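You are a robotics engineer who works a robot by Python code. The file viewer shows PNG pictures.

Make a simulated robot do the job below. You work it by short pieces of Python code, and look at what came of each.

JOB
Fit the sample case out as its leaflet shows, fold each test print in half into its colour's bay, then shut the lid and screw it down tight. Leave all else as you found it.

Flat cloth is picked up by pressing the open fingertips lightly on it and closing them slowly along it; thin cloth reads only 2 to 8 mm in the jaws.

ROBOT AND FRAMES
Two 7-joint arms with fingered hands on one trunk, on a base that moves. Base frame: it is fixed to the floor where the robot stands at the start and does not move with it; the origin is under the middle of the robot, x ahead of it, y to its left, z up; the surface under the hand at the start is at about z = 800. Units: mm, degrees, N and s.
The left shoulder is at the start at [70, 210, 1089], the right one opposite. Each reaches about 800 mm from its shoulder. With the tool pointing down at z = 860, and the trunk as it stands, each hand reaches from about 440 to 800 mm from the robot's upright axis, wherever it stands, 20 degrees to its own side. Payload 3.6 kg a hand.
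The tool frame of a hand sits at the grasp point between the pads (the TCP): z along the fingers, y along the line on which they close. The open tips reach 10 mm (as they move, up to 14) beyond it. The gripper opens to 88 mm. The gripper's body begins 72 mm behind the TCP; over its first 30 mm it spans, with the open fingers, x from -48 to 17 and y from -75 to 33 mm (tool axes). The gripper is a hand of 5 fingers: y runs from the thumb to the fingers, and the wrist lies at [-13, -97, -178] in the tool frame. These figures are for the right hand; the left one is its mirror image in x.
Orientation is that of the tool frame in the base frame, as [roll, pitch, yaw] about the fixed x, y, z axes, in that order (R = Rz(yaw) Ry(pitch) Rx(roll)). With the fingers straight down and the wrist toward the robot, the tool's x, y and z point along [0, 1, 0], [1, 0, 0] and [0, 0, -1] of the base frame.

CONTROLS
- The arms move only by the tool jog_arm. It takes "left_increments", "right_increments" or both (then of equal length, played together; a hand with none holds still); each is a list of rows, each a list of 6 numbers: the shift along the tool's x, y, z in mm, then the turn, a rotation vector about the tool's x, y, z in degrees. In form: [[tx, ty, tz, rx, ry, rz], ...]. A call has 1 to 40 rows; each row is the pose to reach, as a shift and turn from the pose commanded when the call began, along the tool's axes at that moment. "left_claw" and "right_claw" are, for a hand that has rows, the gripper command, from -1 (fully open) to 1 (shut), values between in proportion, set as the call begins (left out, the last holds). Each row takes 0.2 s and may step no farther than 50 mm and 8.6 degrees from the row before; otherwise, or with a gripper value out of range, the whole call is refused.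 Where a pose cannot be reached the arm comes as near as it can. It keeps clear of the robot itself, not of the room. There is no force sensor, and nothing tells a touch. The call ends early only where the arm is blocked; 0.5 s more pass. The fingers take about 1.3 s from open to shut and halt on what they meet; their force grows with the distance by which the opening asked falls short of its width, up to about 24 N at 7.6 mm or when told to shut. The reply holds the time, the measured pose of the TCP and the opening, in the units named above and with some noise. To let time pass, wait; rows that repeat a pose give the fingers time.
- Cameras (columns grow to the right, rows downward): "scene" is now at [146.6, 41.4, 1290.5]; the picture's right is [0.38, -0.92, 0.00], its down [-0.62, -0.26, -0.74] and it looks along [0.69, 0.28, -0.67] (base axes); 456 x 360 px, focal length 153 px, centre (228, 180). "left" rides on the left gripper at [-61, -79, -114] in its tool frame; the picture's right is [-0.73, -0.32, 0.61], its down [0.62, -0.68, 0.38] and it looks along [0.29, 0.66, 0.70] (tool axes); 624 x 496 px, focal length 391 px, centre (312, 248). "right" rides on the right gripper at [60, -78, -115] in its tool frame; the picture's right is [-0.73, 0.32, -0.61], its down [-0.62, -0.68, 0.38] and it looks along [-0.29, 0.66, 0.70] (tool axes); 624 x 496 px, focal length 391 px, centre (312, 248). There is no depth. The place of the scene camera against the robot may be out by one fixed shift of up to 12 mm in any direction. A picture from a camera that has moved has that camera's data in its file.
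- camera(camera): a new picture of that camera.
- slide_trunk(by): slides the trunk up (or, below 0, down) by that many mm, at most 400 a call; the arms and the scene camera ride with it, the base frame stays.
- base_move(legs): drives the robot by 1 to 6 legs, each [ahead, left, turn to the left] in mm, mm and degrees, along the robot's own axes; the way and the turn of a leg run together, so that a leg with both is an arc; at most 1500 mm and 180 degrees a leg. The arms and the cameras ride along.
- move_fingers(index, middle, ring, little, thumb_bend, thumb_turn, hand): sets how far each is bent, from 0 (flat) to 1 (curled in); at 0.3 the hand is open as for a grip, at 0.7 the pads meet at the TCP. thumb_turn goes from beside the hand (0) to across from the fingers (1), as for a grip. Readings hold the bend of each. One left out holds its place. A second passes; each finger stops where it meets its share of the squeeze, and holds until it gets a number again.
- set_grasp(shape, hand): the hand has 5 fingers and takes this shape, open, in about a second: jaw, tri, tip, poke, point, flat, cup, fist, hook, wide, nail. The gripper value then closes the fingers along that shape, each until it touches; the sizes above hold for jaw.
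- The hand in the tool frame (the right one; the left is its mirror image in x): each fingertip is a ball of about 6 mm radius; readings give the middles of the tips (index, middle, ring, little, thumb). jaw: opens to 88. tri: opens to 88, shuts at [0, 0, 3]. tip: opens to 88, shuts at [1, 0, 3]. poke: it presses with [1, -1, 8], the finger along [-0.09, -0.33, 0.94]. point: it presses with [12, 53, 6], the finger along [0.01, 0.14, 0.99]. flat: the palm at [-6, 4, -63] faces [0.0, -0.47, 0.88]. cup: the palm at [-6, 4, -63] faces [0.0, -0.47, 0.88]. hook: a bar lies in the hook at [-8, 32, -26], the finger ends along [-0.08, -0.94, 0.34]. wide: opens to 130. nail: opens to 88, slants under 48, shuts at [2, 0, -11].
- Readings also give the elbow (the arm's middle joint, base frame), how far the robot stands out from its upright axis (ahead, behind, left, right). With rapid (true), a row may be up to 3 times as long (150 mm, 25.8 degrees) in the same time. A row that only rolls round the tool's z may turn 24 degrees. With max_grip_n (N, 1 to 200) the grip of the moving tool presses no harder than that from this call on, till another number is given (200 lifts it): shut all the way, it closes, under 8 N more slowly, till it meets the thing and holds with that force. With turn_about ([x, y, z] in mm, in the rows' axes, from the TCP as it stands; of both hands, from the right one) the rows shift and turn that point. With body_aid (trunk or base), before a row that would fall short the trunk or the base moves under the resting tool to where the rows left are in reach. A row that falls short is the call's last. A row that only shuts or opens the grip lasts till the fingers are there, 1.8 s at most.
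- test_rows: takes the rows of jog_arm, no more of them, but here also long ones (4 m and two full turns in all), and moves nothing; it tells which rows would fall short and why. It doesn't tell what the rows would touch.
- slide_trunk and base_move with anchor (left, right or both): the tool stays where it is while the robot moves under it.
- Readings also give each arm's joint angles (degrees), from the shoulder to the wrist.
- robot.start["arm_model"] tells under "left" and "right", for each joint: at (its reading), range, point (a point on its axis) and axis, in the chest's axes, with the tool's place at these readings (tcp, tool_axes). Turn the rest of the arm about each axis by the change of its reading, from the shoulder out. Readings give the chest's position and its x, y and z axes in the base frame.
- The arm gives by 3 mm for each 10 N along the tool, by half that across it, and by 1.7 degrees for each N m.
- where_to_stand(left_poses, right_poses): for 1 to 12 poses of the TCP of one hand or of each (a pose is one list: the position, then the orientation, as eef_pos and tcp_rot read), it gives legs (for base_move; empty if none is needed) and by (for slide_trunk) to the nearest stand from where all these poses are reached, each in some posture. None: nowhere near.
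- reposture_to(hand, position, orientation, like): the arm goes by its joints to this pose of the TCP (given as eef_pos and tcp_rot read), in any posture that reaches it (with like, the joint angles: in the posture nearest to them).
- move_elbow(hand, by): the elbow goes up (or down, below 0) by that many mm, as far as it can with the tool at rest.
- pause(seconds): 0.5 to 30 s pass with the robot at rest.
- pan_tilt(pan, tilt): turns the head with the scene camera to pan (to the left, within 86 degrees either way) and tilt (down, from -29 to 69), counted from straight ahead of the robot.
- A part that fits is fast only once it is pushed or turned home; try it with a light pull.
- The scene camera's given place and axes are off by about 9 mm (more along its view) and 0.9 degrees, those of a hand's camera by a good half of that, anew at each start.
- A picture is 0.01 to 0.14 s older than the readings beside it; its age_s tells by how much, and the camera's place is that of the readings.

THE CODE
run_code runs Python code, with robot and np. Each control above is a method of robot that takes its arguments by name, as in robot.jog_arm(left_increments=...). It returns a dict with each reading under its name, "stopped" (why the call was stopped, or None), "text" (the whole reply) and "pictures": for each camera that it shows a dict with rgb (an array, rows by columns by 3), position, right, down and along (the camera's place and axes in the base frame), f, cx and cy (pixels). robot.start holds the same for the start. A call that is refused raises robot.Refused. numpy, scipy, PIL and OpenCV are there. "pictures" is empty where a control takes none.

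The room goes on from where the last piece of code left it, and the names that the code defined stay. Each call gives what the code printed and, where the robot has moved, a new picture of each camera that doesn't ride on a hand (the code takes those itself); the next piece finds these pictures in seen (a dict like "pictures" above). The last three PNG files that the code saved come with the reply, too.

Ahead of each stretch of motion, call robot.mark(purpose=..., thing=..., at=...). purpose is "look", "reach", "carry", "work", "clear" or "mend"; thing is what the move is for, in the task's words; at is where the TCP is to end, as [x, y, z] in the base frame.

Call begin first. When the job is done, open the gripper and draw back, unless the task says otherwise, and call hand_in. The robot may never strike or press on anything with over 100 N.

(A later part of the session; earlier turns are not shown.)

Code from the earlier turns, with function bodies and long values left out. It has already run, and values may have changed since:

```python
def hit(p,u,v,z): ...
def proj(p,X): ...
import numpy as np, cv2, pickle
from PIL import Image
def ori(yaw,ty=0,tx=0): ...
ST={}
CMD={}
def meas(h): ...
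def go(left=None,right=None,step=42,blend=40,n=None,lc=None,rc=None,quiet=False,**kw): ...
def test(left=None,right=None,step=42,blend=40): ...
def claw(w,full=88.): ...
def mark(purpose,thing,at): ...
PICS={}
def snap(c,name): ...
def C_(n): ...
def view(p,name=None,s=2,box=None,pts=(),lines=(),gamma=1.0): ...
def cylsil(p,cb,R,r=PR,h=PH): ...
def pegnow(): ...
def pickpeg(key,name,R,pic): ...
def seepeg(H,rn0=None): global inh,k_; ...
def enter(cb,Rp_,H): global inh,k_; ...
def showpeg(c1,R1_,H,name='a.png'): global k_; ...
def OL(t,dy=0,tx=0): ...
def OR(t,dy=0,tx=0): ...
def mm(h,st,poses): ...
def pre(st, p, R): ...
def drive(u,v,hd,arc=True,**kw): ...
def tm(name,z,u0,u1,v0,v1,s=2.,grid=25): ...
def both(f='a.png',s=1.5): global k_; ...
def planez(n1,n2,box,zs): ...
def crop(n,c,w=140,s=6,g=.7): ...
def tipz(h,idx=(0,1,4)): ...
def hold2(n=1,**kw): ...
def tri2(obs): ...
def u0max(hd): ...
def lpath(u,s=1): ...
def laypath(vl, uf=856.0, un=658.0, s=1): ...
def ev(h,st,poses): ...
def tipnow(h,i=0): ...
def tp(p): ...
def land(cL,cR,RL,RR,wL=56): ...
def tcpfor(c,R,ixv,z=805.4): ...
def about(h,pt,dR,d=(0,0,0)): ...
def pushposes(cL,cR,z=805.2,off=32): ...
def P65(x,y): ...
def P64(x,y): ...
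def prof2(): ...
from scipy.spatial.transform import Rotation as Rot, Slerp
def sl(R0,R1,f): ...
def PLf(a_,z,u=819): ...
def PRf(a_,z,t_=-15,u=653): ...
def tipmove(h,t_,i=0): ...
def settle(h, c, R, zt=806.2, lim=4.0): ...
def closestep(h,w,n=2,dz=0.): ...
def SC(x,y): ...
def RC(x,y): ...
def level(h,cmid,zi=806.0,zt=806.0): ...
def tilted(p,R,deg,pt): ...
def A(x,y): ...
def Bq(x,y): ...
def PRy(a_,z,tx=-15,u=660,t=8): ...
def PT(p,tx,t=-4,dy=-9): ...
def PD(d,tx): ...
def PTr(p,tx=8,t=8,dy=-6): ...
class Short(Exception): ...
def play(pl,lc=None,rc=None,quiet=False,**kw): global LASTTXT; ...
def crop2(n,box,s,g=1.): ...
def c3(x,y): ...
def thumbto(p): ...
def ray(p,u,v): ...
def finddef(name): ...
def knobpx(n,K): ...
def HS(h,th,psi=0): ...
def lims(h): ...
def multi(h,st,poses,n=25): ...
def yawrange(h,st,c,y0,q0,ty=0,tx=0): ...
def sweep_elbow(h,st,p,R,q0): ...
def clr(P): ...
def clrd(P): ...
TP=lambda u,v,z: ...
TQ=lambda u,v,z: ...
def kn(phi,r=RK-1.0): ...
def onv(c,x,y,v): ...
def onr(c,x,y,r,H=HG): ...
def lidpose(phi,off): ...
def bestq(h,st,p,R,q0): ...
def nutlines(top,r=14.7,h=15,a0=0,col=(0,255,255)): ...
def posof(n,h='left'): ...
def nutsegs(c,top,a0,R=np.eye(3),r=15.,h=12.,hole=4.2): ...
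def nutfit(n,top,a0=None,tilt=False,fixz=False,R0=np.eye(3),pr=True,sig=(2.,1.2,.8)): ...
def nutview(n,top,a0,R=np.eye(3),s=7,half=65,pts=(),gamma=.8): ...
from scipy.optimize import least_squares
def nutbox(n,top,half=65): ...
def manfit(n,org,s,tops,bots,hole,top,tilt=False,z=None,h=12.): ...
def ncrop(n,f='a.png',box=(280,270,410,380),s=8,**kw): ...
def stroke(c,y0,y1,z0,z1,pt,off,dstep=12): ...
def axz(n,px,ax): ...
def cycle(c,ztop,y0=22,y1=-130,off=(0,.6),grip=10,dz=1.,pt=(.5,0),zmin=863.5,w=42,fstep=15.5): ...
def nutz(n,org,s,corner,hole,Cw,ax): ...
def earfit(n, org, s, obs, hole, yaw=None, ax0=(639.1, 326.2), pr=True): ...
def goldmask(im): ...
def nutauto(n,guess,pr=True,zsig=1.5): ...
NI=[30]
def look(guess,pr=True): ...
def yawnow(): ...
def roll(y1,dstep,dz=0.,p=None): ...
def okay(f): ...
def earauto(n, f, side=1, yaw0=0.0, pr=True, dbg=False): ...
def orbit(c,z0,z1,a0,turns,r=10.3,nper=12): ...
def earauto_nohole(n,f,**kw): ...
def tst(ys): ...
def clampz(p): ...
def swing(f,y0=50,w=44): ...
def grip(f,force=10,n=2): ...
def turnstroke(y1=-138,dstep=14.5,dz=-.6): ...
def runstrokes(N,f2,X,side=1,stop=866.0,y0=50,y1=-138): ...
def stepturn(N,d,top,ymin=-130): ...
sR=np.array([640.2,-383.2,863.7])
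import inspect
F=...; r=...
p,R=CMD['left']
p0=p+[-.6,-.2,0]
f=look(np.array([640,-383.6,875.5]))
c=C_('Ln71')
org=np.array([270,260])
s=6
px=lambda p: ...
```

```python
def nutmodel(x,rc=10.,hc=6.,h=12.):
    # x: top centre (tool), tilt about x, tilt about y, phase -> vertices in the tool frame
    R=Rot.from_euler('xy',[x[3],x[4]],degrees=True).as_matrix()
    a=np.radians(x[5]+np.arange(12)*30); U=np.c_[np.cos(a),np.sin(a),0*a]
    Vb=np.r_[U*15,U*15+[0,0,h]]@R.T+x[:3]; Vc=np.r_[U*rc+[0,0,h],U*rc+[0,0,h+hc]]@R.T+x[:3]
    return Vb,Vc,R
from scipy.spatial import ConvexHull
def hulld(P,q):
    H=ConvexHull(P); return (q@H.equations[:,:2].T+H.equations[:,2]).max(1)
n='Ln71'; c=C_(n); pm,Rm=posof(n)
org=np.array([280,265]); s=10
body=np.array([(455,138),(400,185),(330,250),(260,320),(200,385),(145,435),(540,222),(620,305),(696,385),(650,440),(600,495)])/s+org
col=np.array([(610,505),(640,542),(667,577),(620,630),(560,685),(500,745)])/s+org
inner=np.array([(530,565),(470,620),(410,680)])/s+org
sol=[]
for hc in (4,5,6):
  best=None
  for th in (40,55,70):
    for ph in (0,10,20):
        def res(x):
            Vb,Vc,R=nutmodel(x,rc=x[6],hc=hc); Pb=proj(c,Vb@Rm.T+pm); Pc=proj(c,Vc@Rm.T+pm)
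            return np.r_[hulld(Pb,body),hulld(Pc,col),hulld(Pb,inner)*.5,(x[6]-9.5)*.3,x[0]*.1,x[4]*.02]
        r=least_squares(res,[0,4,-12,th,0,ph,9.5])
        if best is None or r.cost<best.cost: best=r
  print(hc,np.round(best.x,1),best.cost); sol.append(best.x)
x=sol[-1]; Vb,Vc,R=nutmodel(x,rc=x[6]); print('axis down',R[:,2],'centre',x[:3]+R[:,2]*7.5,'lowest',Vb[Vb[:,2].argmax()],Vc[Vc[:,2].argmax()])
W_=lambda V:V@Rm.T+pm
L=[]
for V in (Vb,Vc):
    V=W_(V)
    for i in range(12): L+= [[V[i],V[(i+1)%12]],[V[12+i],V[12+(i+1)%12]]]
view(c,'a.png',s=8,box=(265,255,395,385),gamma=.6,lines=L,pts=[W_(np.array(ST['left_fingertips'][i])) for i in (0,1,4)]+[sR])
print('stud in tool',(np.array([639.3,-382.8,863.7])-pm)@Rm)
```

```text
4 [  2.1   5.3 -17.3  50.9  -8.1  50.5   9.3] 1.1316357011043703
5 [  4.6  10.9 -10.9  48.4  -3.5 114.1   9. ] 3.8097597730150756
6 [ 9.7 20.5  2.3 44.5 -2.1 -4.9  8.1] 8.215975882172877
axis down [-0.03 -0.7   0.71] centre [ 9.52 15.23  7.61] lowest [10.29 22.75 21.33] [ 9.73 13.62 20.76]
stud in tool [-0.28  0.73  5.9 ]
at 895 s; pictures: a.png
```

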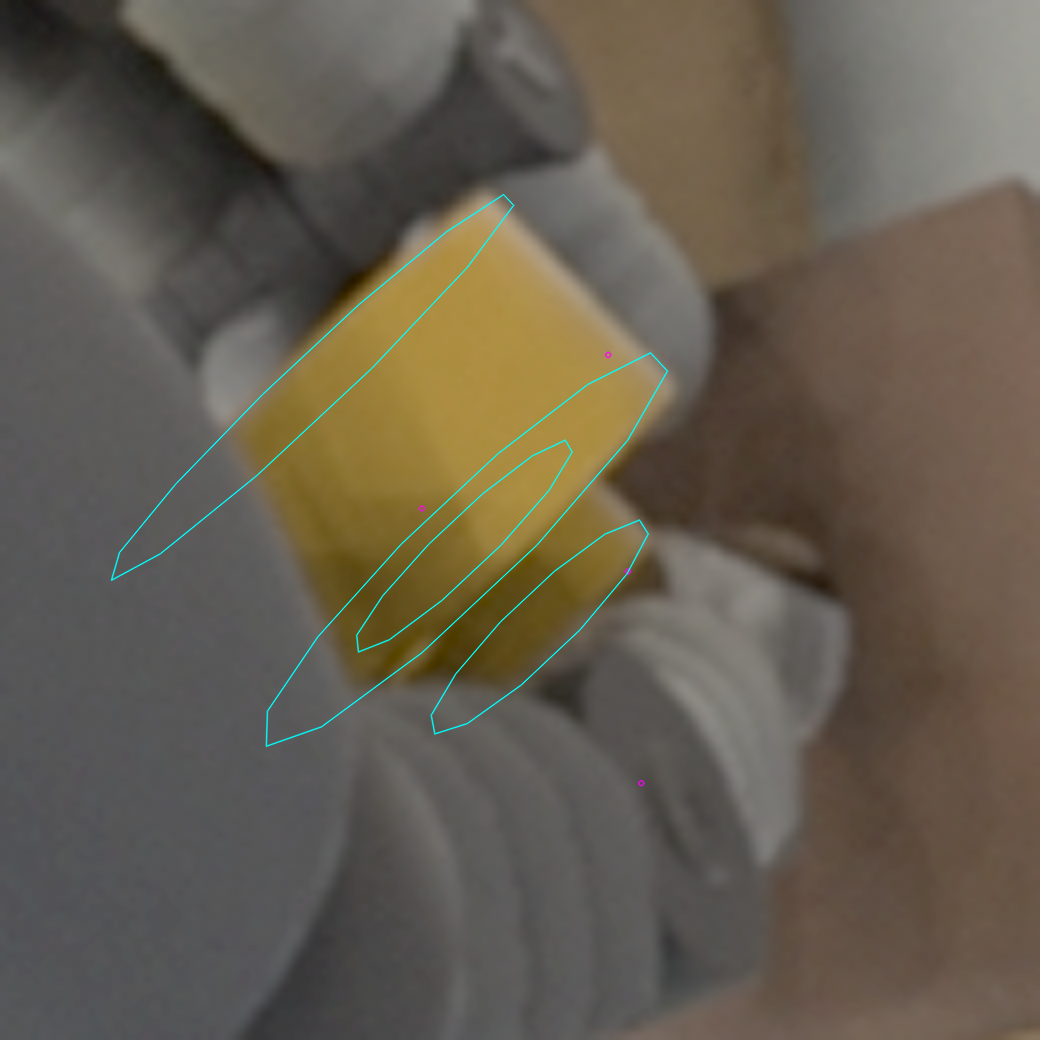

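```python
ims=[]
for n in ['Ln5','Ln6','Ln7','Ln65','Ln66','Ln67','Ln68','Ln70']:
    im=view(C_(n),None,s=4,box=(280,270,410,390),gamma=.65); ims.append(np.array(im))
    print(n,np.round(posof(n)[0],1),PICS[n]['st']['left_width'])
Image.fromarray(np.vstack([np.hstack(ims[:4]),np.hstack(ims[4:])])).save('a.png')
```

```text
Ln5 [715.4 418.  856.5] 21.3
Ln6 [639.6 325.1 900.2] 21.4
Ln7 [639.4 324.2 873.9] 22.2
Ln65 [820.1 399.5 819.5] 45.5
Ln66 [817.2 398.4 818.2] 22.4
Ln67 [816.7 398.3 860.6] 22.5
Ln68 [ 635.4 -396.1  917.3] 20.8
Ln70 [ 641.6 -383.2  892. ] 20.8
at 895 s; pictures: none, as the robot has not moved
```

View a.png

```text
The path a.png is not an absolute path, it should start with `/`. Maybe you meant /a.png?
```

```python
import os; print(os.getcwd())
Image.fromarray(np.vstack([np.hstack(ims[:4]),np.hstack(ims[4:])])).save('m.png')
```

```text
/workdir/runs/start0
at 895 s; pictures: none, as the robot has not moved
```

View /workdir/runs/start0/m.png

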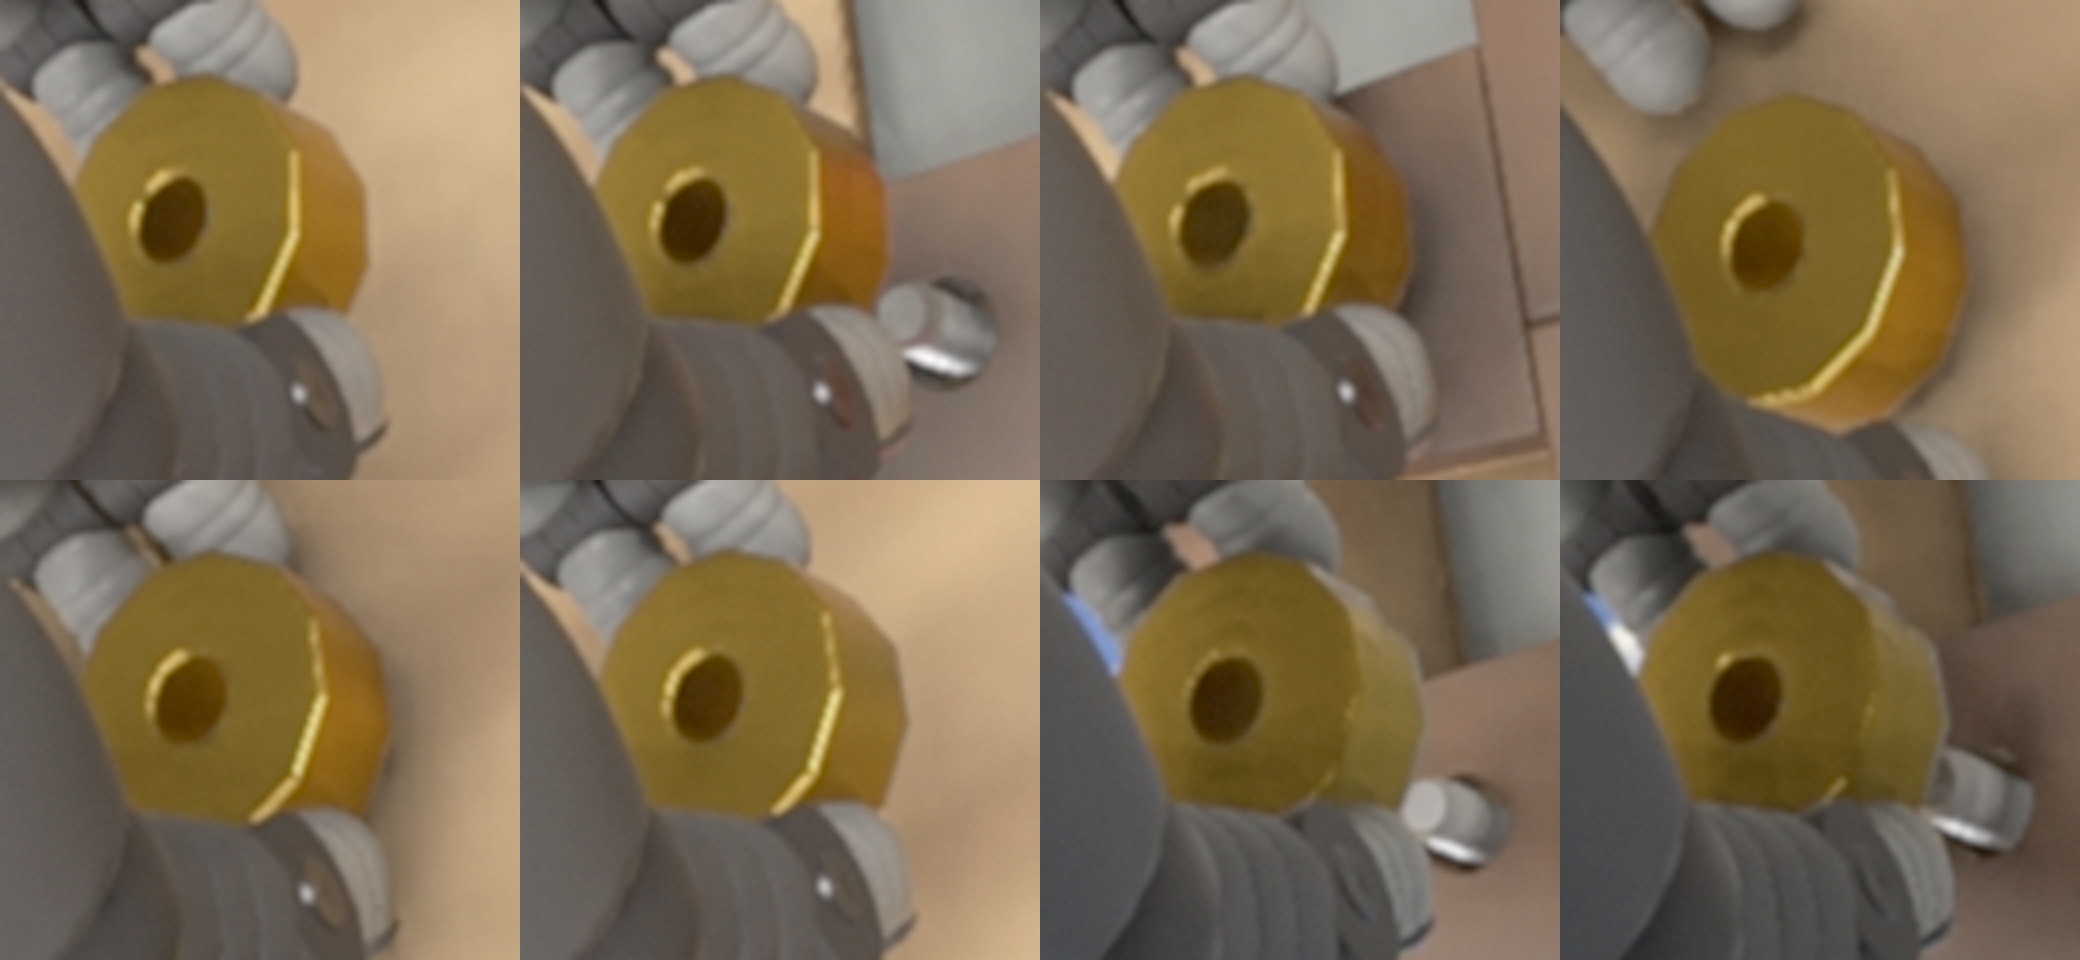

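```python
org=np.array([280,270]); s=4; px=lambda p:np.array(p,float)/s+org
def intool(n,P): pm,Rm=posof(n); return (P-pm)@Rm
a=hit(C_('Ln6'),*px((385,315)),863.7); print('Ln6 stud',a,intool('Ln6',a))
a=hit(C_('Ln7'),*px((436,46)),853); print('Ln7 corner',a,'axis',intool('Ln7',a+[-20,20,0]))
a=hit(C_('Ln68'),*px((390,322)),863.7); print('Ln68 stud',a,intool('Ln68',a))
a=hit(C_('Ln70'),*px((372,305)),863.7); print('Ln70 stud',a,intool('Ln70',a))
for n,h in (('Ln6',(175,220)),('Ln7',(178,222)),('Ln66',(192,218)),('Ln70',(188,218))):
    pm,Rm=posof(n); print(n,[np.round(intool(n,hit(C_(n),*px(h),pm[2]+d)),1) for d in (-1,1,3,5)])
snap('right','Rq1'); view(C_('Rq1'),'a.png',s=1.7,gamma=.8,pts=[sR])
print(C_('Rq1')['position'])
```

```text
Ln6 stud [638.82 325.98 863.7 ] [ 1.18 -0.41 36.5 ]
Ln7 corner [659.18 307.07 853.  ] axis [ 2.82  0.79 20.9 ]
Ln68 stud [ 640.4  -383.94  863.7 ] [ 9.92  8.31 53.66]
Ln70 stud [ 639.4  -384.37  863.7 ] [-0.3  -2.53 28.3 ]
Ln6 [array([2.8, 2.7, 1. ]), array([ 1.8,  1.3, -1. ]), array([ 0.7, -0. , -3. ]), array([-0.3, -1.4, -5. ])]
Ln7 [array([3.5, 1.9, 1. ]), array([ 2.5,  0.6, -1. ]), array([ 1.5, -0.8, -3. ]), array([ 0.5, -2.1, -5. ])]
Ln66 [array([4.2, 3.9, 1. ]), array([ 3.3,  2.6, -1. ]), array([ 2.3,  1.3, -3. ]), array([ 1.3, -0. , -5. ])]
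Ln70 [array([2.6, 2.7, 1. ]), array([ 1.6,  1.4, -1. ]), array([ 0.6,  0.1, -3. ]), array([-0.4, -1.3, -5. ])]
[ 384.14 -559.41 1091.87]
at 895 s; pictures: a.png
```

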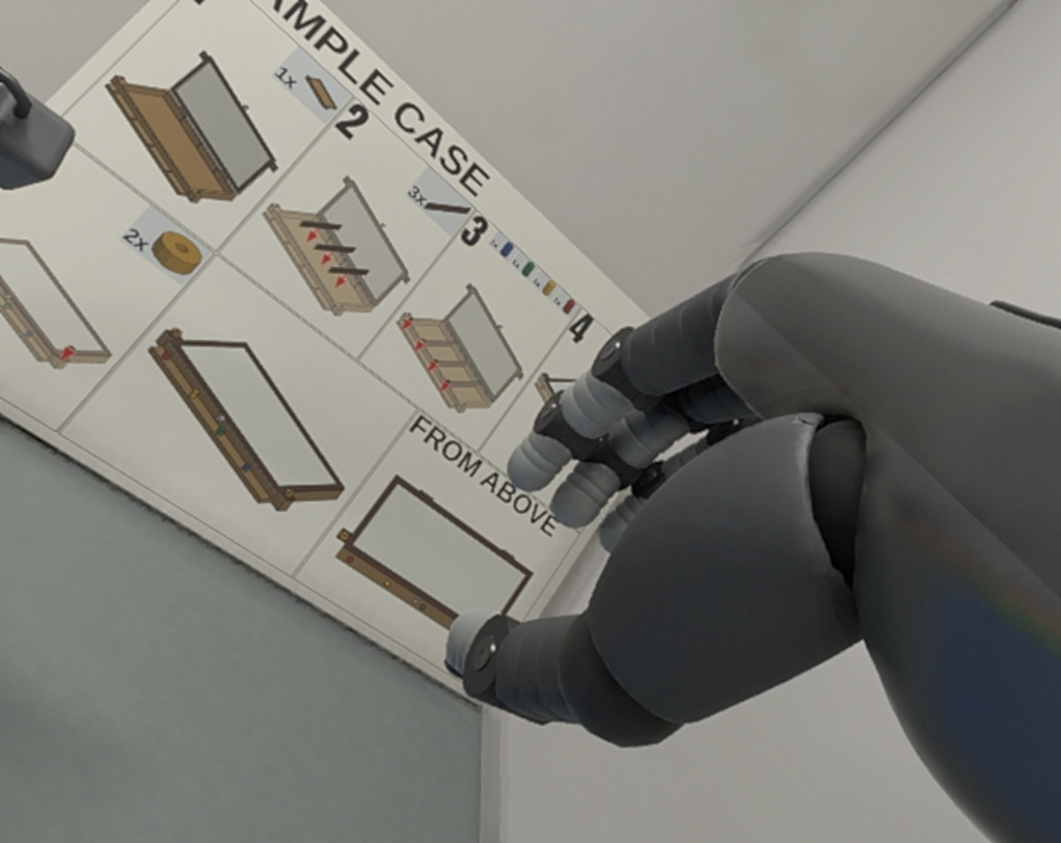

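```python
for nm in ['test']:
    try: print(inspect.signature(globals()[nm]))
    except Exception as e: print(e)
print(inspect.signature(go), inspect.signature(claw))
p,R=CMD['left']
for yw in (20,10,0):
    W=[(p+[0,0,16],R),(np.array([628,-440,886.]),ori((20+yw)/2)),(np.array([622,-478,850.]),ori(yw)),(np.array([622,-478,809.5]),ori(yw))]
    try: print(yw,test(left=W))
    except Exception as e: print('E',e)
```

```text
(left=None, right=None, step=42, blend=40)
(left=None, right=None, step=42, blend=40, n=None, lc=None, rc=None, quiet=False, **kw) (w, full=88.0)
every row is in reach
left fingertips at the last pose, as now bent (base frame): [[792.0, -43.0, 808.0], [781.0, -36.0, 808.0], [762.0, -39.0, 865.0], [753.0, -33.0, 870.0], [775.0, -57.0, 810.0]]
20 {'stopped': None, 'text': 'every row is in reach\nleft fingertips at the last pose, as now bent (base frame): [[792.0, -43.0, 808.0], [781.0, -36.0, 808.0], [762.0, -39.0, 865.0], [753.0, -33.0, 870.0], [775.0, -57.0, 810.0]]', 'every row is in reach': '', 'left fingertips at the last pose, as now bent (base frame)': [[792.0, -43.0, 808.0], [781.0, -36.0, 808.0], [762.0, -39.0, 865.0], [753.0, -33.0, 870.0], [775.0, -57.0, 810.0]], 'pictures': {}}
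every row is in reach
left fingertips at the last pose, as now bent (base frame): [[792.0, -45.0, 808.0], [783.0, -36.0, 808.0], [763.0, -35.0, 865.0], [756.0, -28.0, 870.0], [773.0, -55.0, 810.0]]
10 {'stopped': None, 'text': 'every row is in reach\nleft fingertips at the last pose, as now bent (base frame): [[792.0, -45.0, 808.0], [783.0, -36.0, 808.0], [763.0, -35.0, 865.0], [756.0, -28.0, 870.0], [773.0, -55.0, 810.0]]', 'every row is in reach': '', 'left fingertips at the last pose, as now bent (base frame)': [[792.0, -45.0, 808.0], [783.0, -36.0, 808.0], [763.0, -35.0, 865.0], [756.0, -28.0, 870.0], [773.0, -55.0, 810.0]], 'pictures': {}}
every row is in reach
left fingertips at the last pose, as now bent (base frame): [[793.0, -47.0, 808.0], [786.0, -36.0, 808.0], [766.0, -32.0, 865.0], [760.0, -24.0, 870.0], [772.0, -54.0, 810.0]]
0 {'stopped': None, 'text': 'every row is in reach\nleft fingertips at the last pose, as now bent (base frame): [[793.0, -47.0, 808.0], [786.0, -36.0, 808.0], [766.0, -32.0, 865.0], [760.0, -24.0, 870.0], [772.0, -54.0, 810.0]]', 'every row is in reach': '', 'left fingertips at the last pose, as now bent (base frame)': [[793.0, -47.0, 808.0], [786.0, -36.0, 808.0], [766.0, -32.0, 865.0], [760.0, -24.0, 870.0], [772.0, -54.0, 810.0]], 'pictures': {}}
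at 895 s; pictures: scene
```

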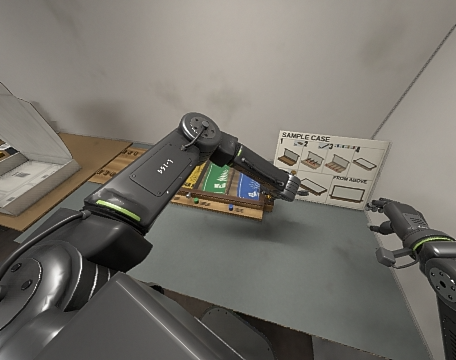

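```python
p,R=CMD['left']
mark('mend','tipped brass nut, set it upright on the table',[622,-476,809.5])
go(left=[(p+[0,0,18],R),(np.array([630,-440,886.]),R),(np.array([622,-476,850.]),R),(np.array([622,-476,813.]),R)],step=14,blend=14,quiet=True)
NI[0]+=1; n='Ln%d'%NI[0]; snap('left',n); print(n,meas('left')[0],ST['left_width'],ST['left_fingertips'])
view(C_(n),'a.png',s=5,box=(250,240,450,420),gamma=.7)
```

```text
Ln72 [ 620.   -475.85  813.3 ] 0.0 [[-6.2, -0.7, 1.4], [6.9, 1.5, 2.5], [21.3, -6.4, -51.7], [30.0, -5.2, -56.9], [1.1, -5.0, 2.0]]
at 898 s; pictures: scene, a.png
```

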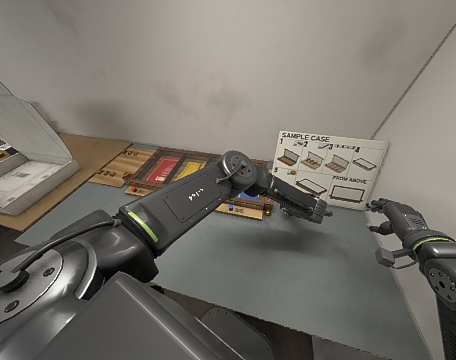

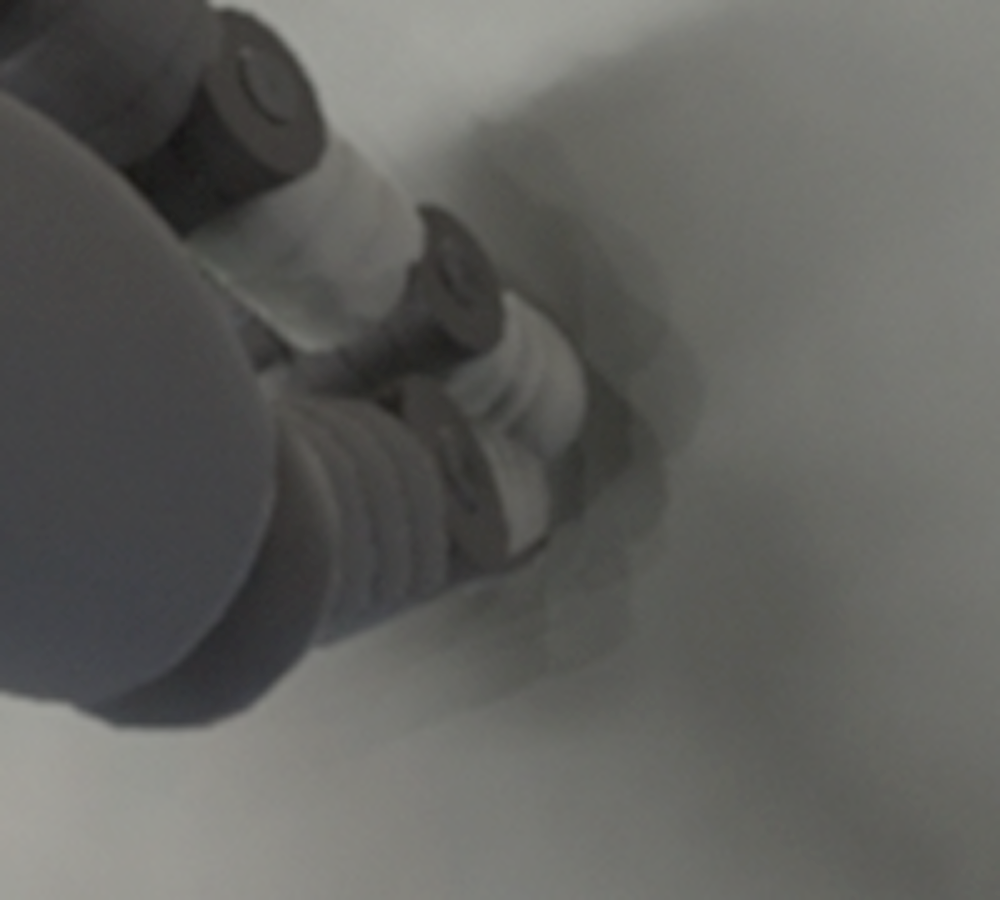

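```python
view(C_('Ln72'),'a.png',s=1.7,gamma=.8)
snap('scene','Sq1'); view(C_('Sq1'),'b.png',s=5,box=(150,130,400,330),gamma=.8)
snap('right','Rq2'); view(C_('Rq2'),'c.png',s=1.7,gamma=.8)
```

```text
at 898 s; pictures: a.png, b.png, c.png
```

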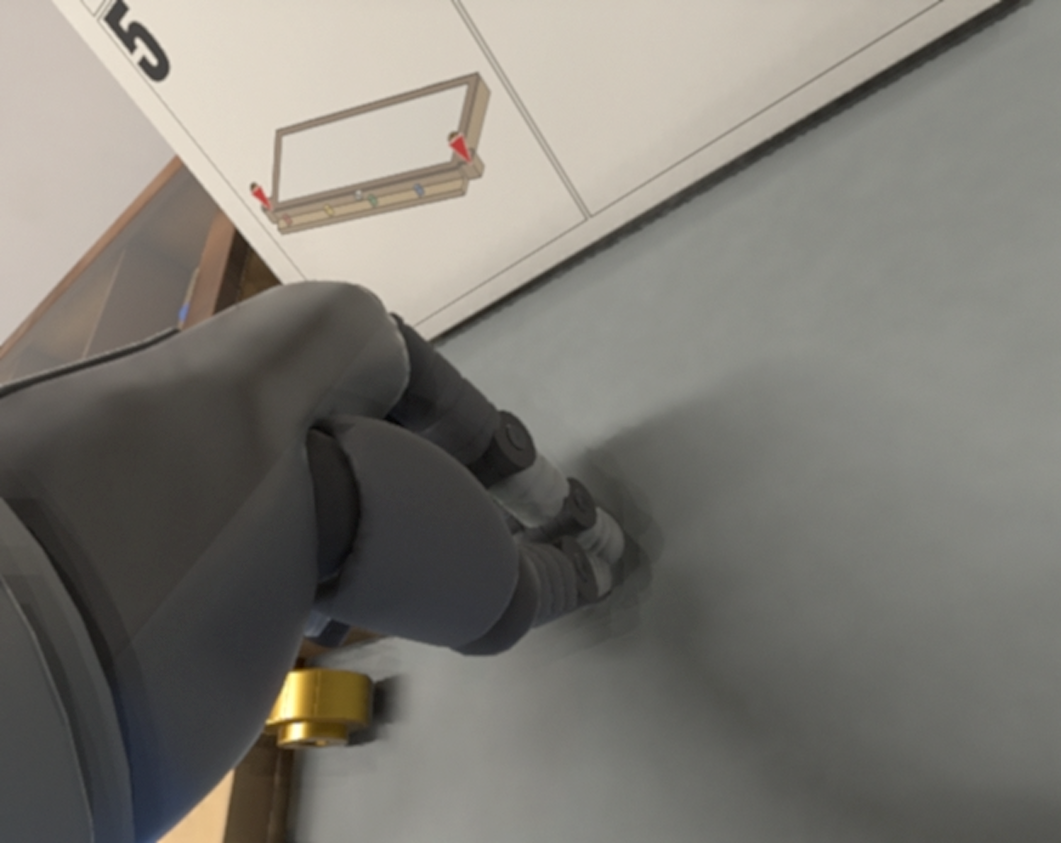

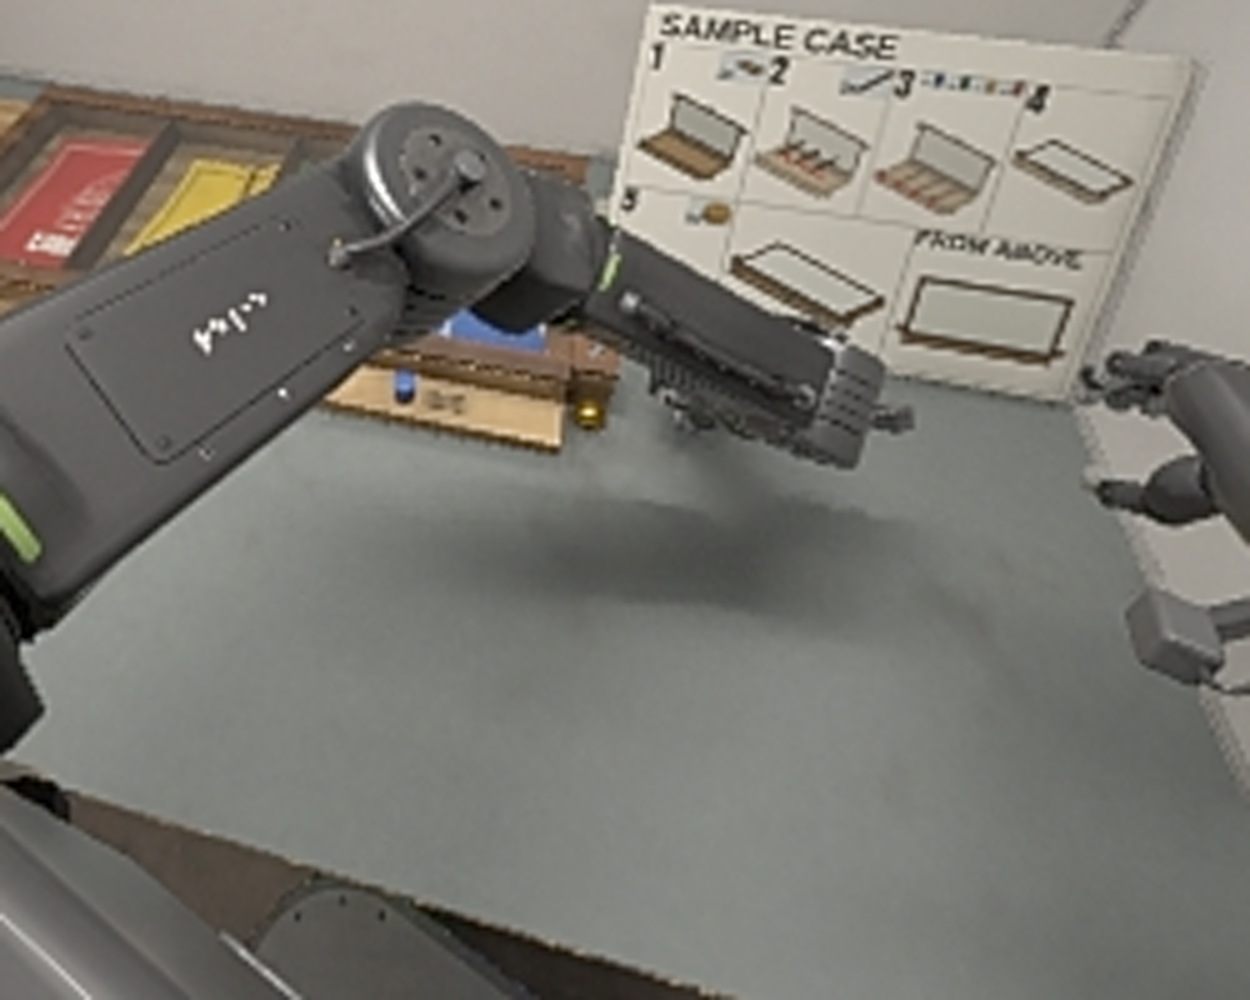

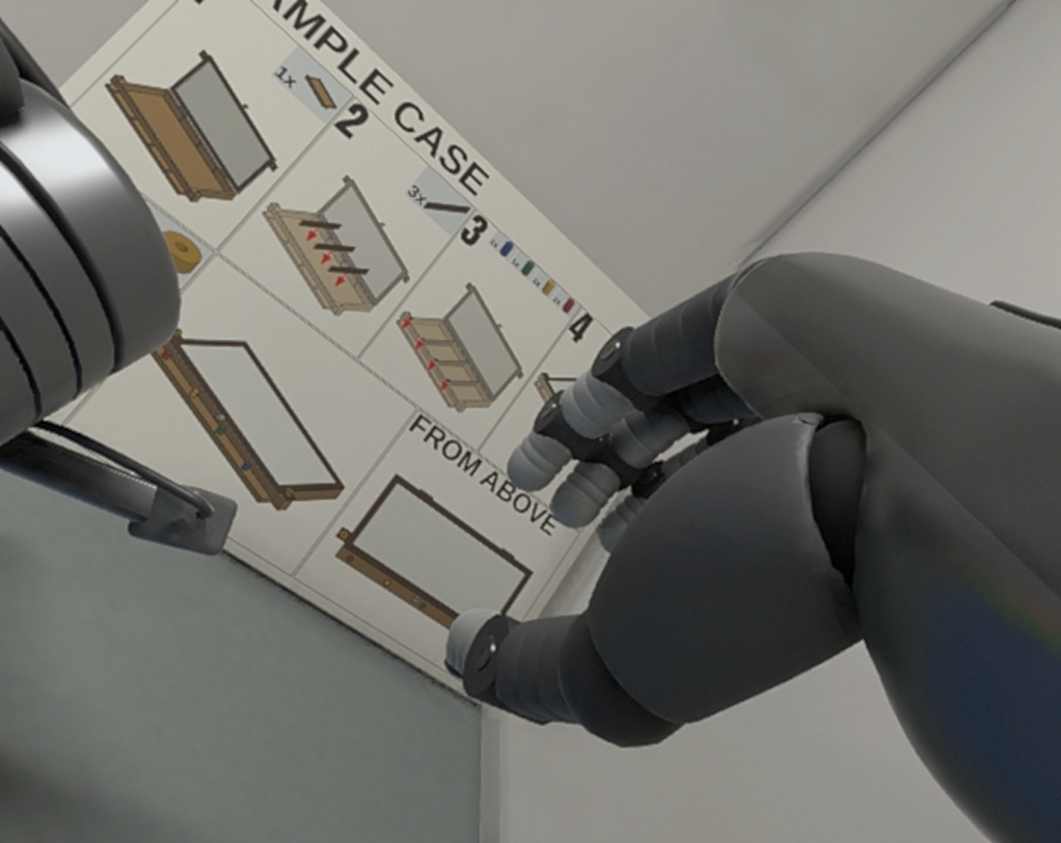

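```python
view(C_('Ln72'),'a.png',s=9,box=(130,360,250,470),gamma=.7)
view(C_('Sq1'),'b.png',s=20,box=(245,190,295,230),gamma=.8)
c=C_('Ln72'); print(hit(c,320/1.7,697/1.7,814.5),hit(c,295/1.7,800/1.7,799.7),hit(c,305/1.7,660/1.7,799.7),hit(c,385/1.7,637/1.7,799.7))
print(c['position'])
```

```text
[ 601.98 -393.72  814.5 ] [ 579.26 -366.66  799.7 ] [ 619.11 -362.94  799.7 ] [ 619.   -401.49  799.7 ]
[ 566.97 -557.28  932.13]
at 898 s; pictures: a.png, b.png
```

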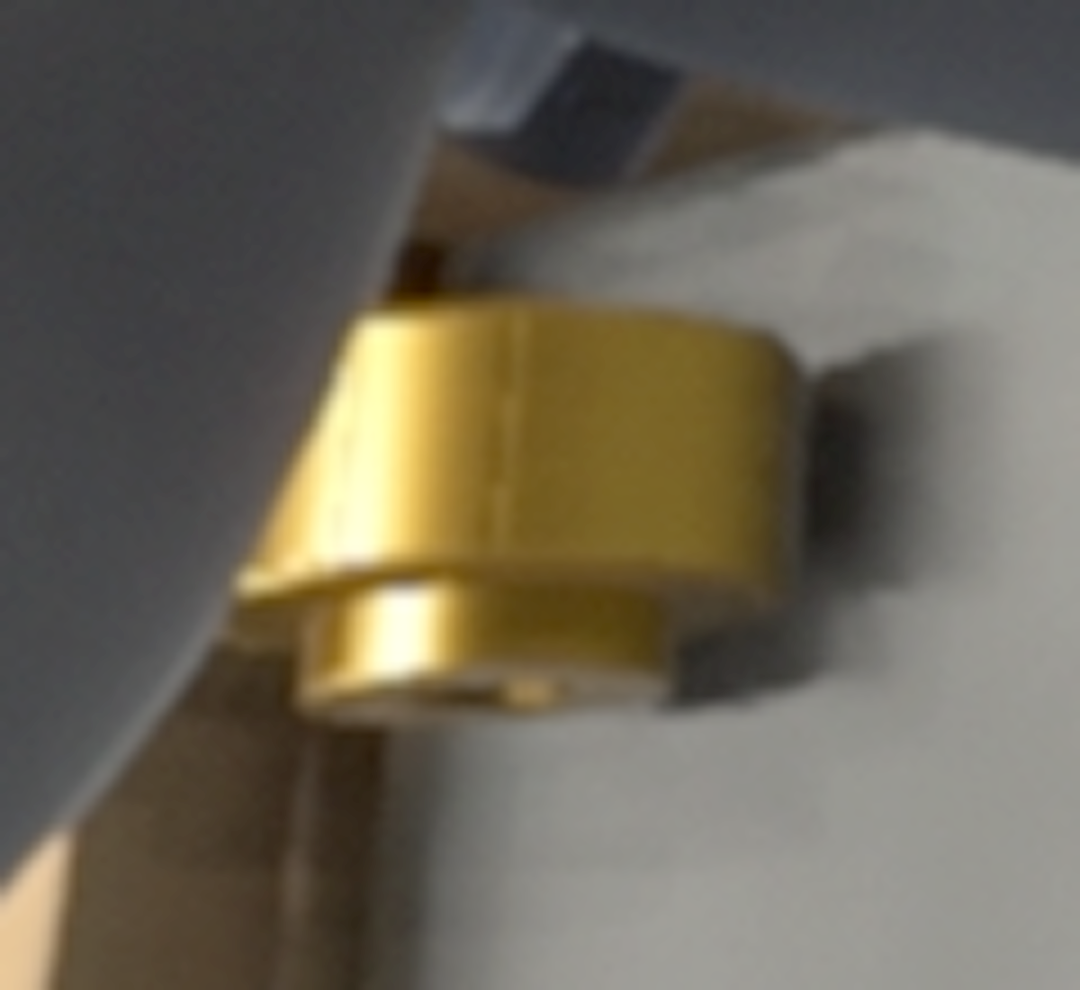

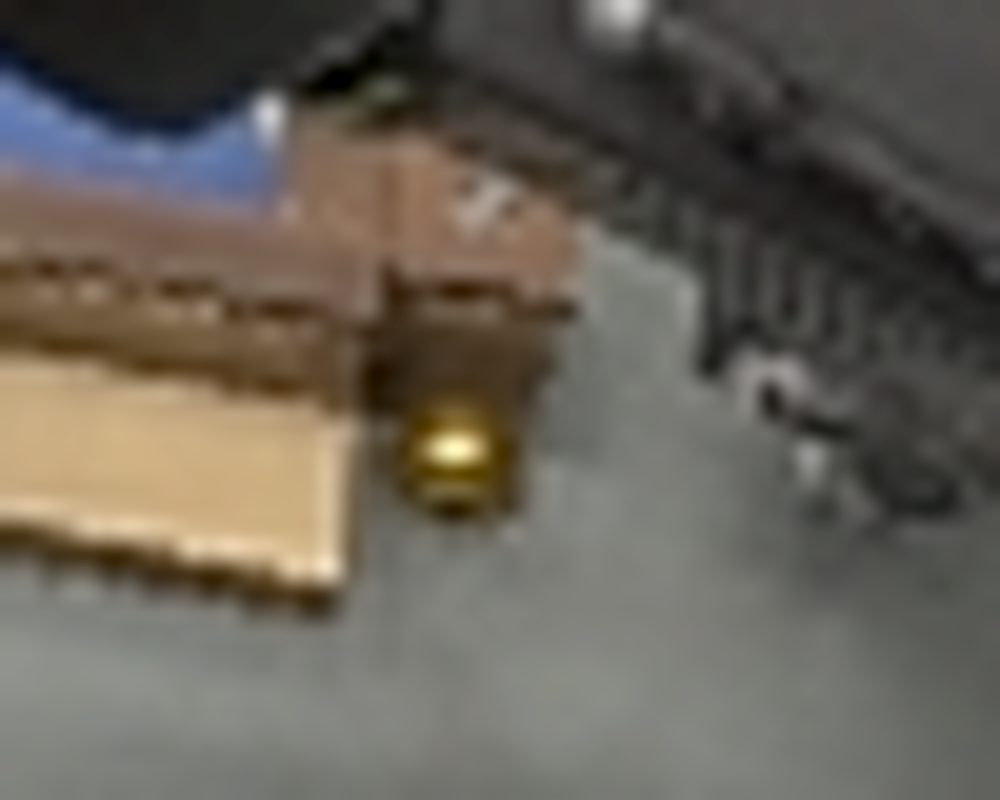

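```python
def wheelpts(x,h=12.5,hc=4.7,rc=9.2):
    # x: body centre u,v ; heading of the collar; phase
    d=np.array([np.cos(np.radians(x[2])),np.sin(np.radians(x[2])),0]); e=np.cross([0,0,1],d); C=np.array([x[0],x[1],799.7+14.5])
    a=np.radians(15+np.arange(12)*30); U=np.outer(np.cos(a),e)+np.outer(np.sin(a),[0,0,1])
    return np.r_[C-d*h/2+U*15,C+d*h/2+U*15],np.r_[C+d*h/2+U*rc,C+d*(h/2+hc)+U*rc]
c=C_('Ln72'); org=np.array([130,360]); s=9
body=np.array([(360,318),(440,305),(520,298),(640,305),(770,330),(803,375),(803,480),(797,590),(740,615),(228,630),(260,648)])/s+org
col=np.array([(298,660),(298,700),(350,722),(430,728),(560,718),(660,703),(675,670)])/s+org
def res(x):
    Vb,Vc=wheelpts(x,h=x[3],hc=x[4],rc=x[5]); return np.r_[hulld(proj(c,Vb),body),hulld(proj(c,Vc),col)]
r=least_squares(res,[602,-393,180,12.5,4.7,9.2]); print(np.round(r.x,1),r.cost); WH=r.x.copy()
R=ori(-70); th=np.array([WH[0]+1,WH[1],0]); tcp=th-R@np.array([0,-28,0]); tcp[2]=849; print(tcp)
mark('mend','fallen brass nut, tip it onto its collar with the thumb',[tcp[0],tcp[1],836])
go(left=[(np.array([617,-468,850.]),ori(-5)),(tcp,R)],step=25,blend=20,lc=claw(44),quiet=True)
NI[0]+=1; n='Ln%d'%NI[0]; snap('left',n); pm,Rm=meas('left'); print(n,pm,ST['left_width'],pm+Rm@ST['left_fingertips'][4])
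Vb,Vc=wheelpts(WH,*WH[3:]); L=[]
for V in (Vb,Vc):
    for i in range(12): L+= [[V[i],V[(i+1)%12]],[V[12+i],V[12+(i+1)%12]]]
view(C_(n),'a.png',s=1.7,gamma=.8); view(C_(n),'b.png',s=5,box=(300,310,500,490),gamma=.7,lines=L)
```

```text
[ 600.6 -392.1  182.2   11.2    4.4    9.2] 0.8659205975963412
[ 611.15 -418.36  849.  ]
Ln73 [ 610.82 -415.62  849.3 ] 44.2 [ 600.57 -388.61  845.65]
at 903 s; pictures: scene, a.png, b.png
```

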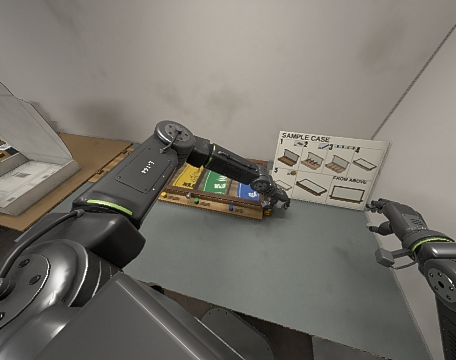

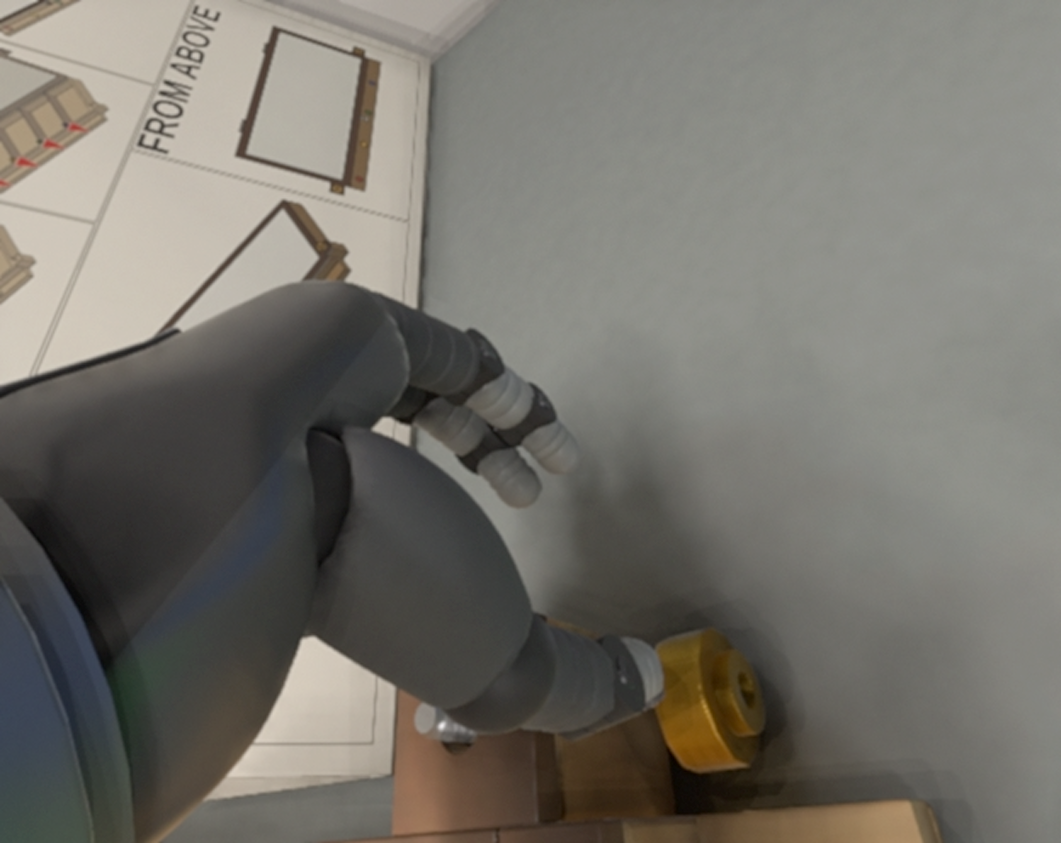

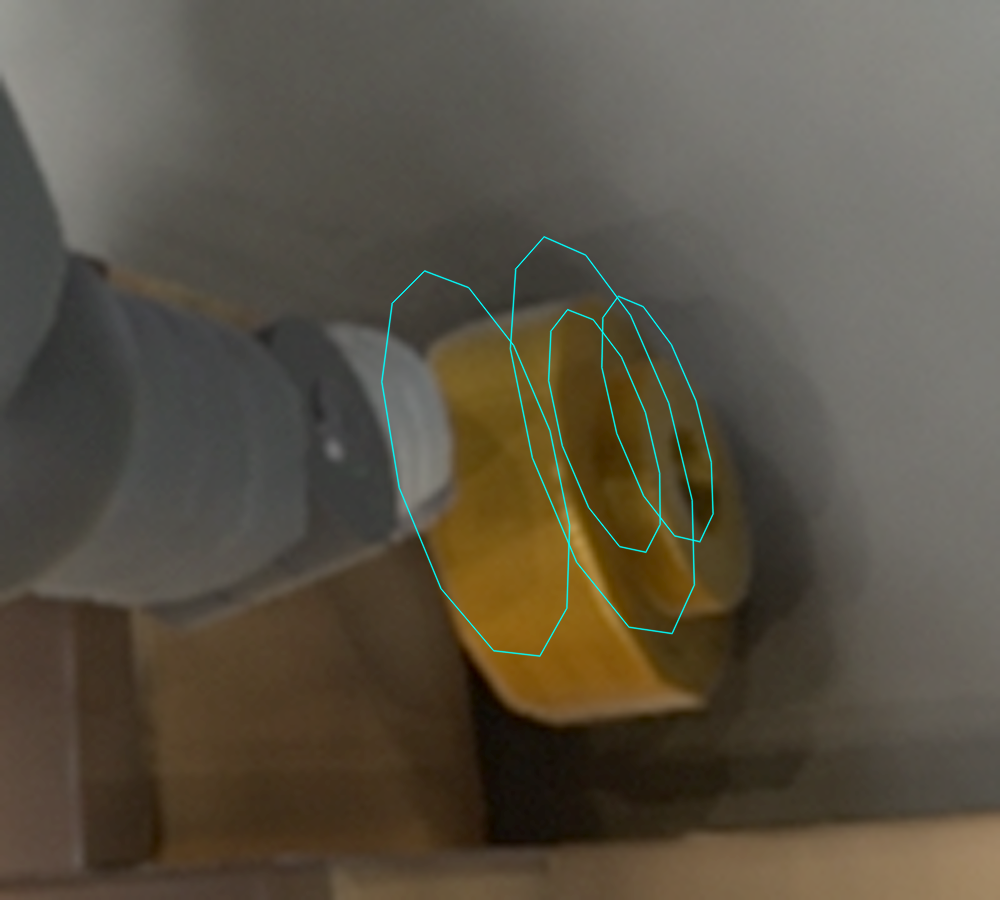

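```python
c=C_('Ln73'); org=np.array([300,310]); s=5
body=np.array([(432,345),(480,322),(540,305),(600,292),(440,590),(470,655),(510,708),(555,724),(630,716),(703,703),(728,655)])/s+org
col=np.array([(750,560),(746,590),(725,613),(738,490),(715,430)])/s+org
def res(x):
    Vb,Vc=wheelpts(x,h=x[3],hc=x[4],rc=x[5]); dz=np.array([0,0,x[6]])
    return np.r_[hulld(proj(c,Vb+dz),body),hulld(proj(c,Vc+dz),col),(x[3]-12)*.5,(x[4]-5)*.5,(x[5]-9.2)*.5,x[6]*.4]
r=least_squares(res,[598,-387,180,12,4.7,9.2,0]); print(np.round(r.x,1),r.cost); WH=r.x[:6].copy()
pm,Rm=posof('Ln73'); tt=pm+Rm@ST['left_fingertips'][4]; print('thumb',tt,'cmd',CMD['left'][0],pm)
Vb,Vc=wheelpts(WH,*WH[3:]); L=[]
for V in (Vb,Vc):
    V=V+[0,0,r.x[6]]
    for i in range(12): L+= [[V[i],V[(i+1)%12]],[V[12+i],V[12+(i+1)%12]]]
view(c,'b.png',s=5,box=(300,310,500,490),gamma=.7,lines=L,pts=[tt])
print('stud top',hit(c,426/1.7,719/1.7,863.7),'ledge corner',hit(c,922/1.7,802/1.7,818),hit(c,690/1.7,815/1.7,818),'block foot',hit(c,672/1.7,780/1.7,799.7))
```

```text
[ 598.8 -387.2  181.8   11.9    4.     9.3   -0.2] 2.1719905405216884
thumb [ 600.57 -388.61  845.65] cmd [ 611.15 -418.36  849.  ] [ 610.82 -415.62  849.3 ]
stud top [ 638.76 -383.98  863.7 ] ledge corner [ 559.57 -364.06  818.  ] [ 605.13 -364.48  818.  ] block foot [ 617.75 -372.39  799.7 ]
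at 903 s; pictures: b.png
```

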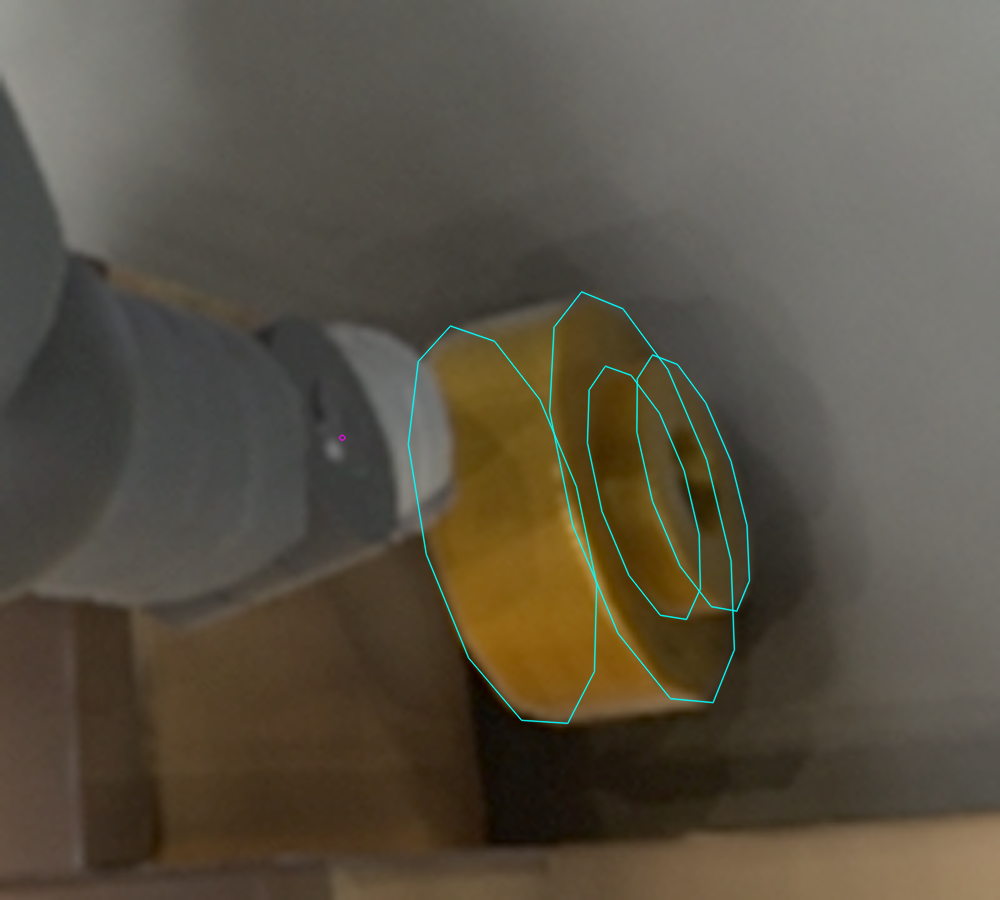

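```python
p,R=CMD['left']; p1=p+[2.2,1.2,0]
mark('mend','fallen brass nut, tip it onto its collar with the thumb',[p1[0]-22,p1[1],838])
rows=[(np.r_[p1[:2],z],R) for z in (843,839.5,837.3,836.8)]+[(np.array([p1[0]-d,p1[1],z]),R) for d,z in ((3,836.8),(7,837.2),(11,837.4),(15,837.4),(19,837.2),(22,837.2))]
play({'left':rows},quiet=True)
NI[0]+=1; n='Ln%d'%NI[0]; snap('left',n); pm,Rm=meas('left'); print(n,pm,ST['left_width'],pm+Rm@ST['left_fingertips'][4])
view(C_(n),'a.png',s=1.7,gamma=.8); view(C_(n),'b.png',s=5,box=(300,310,500,490),gamma=.7)
```

```text
Ln74 [ 590.93 -415.23  836.9 ] 44.6 [ 580.65 -388.23  833.3 ]
at 906 s; pictures: scene, a.png, b.png
```

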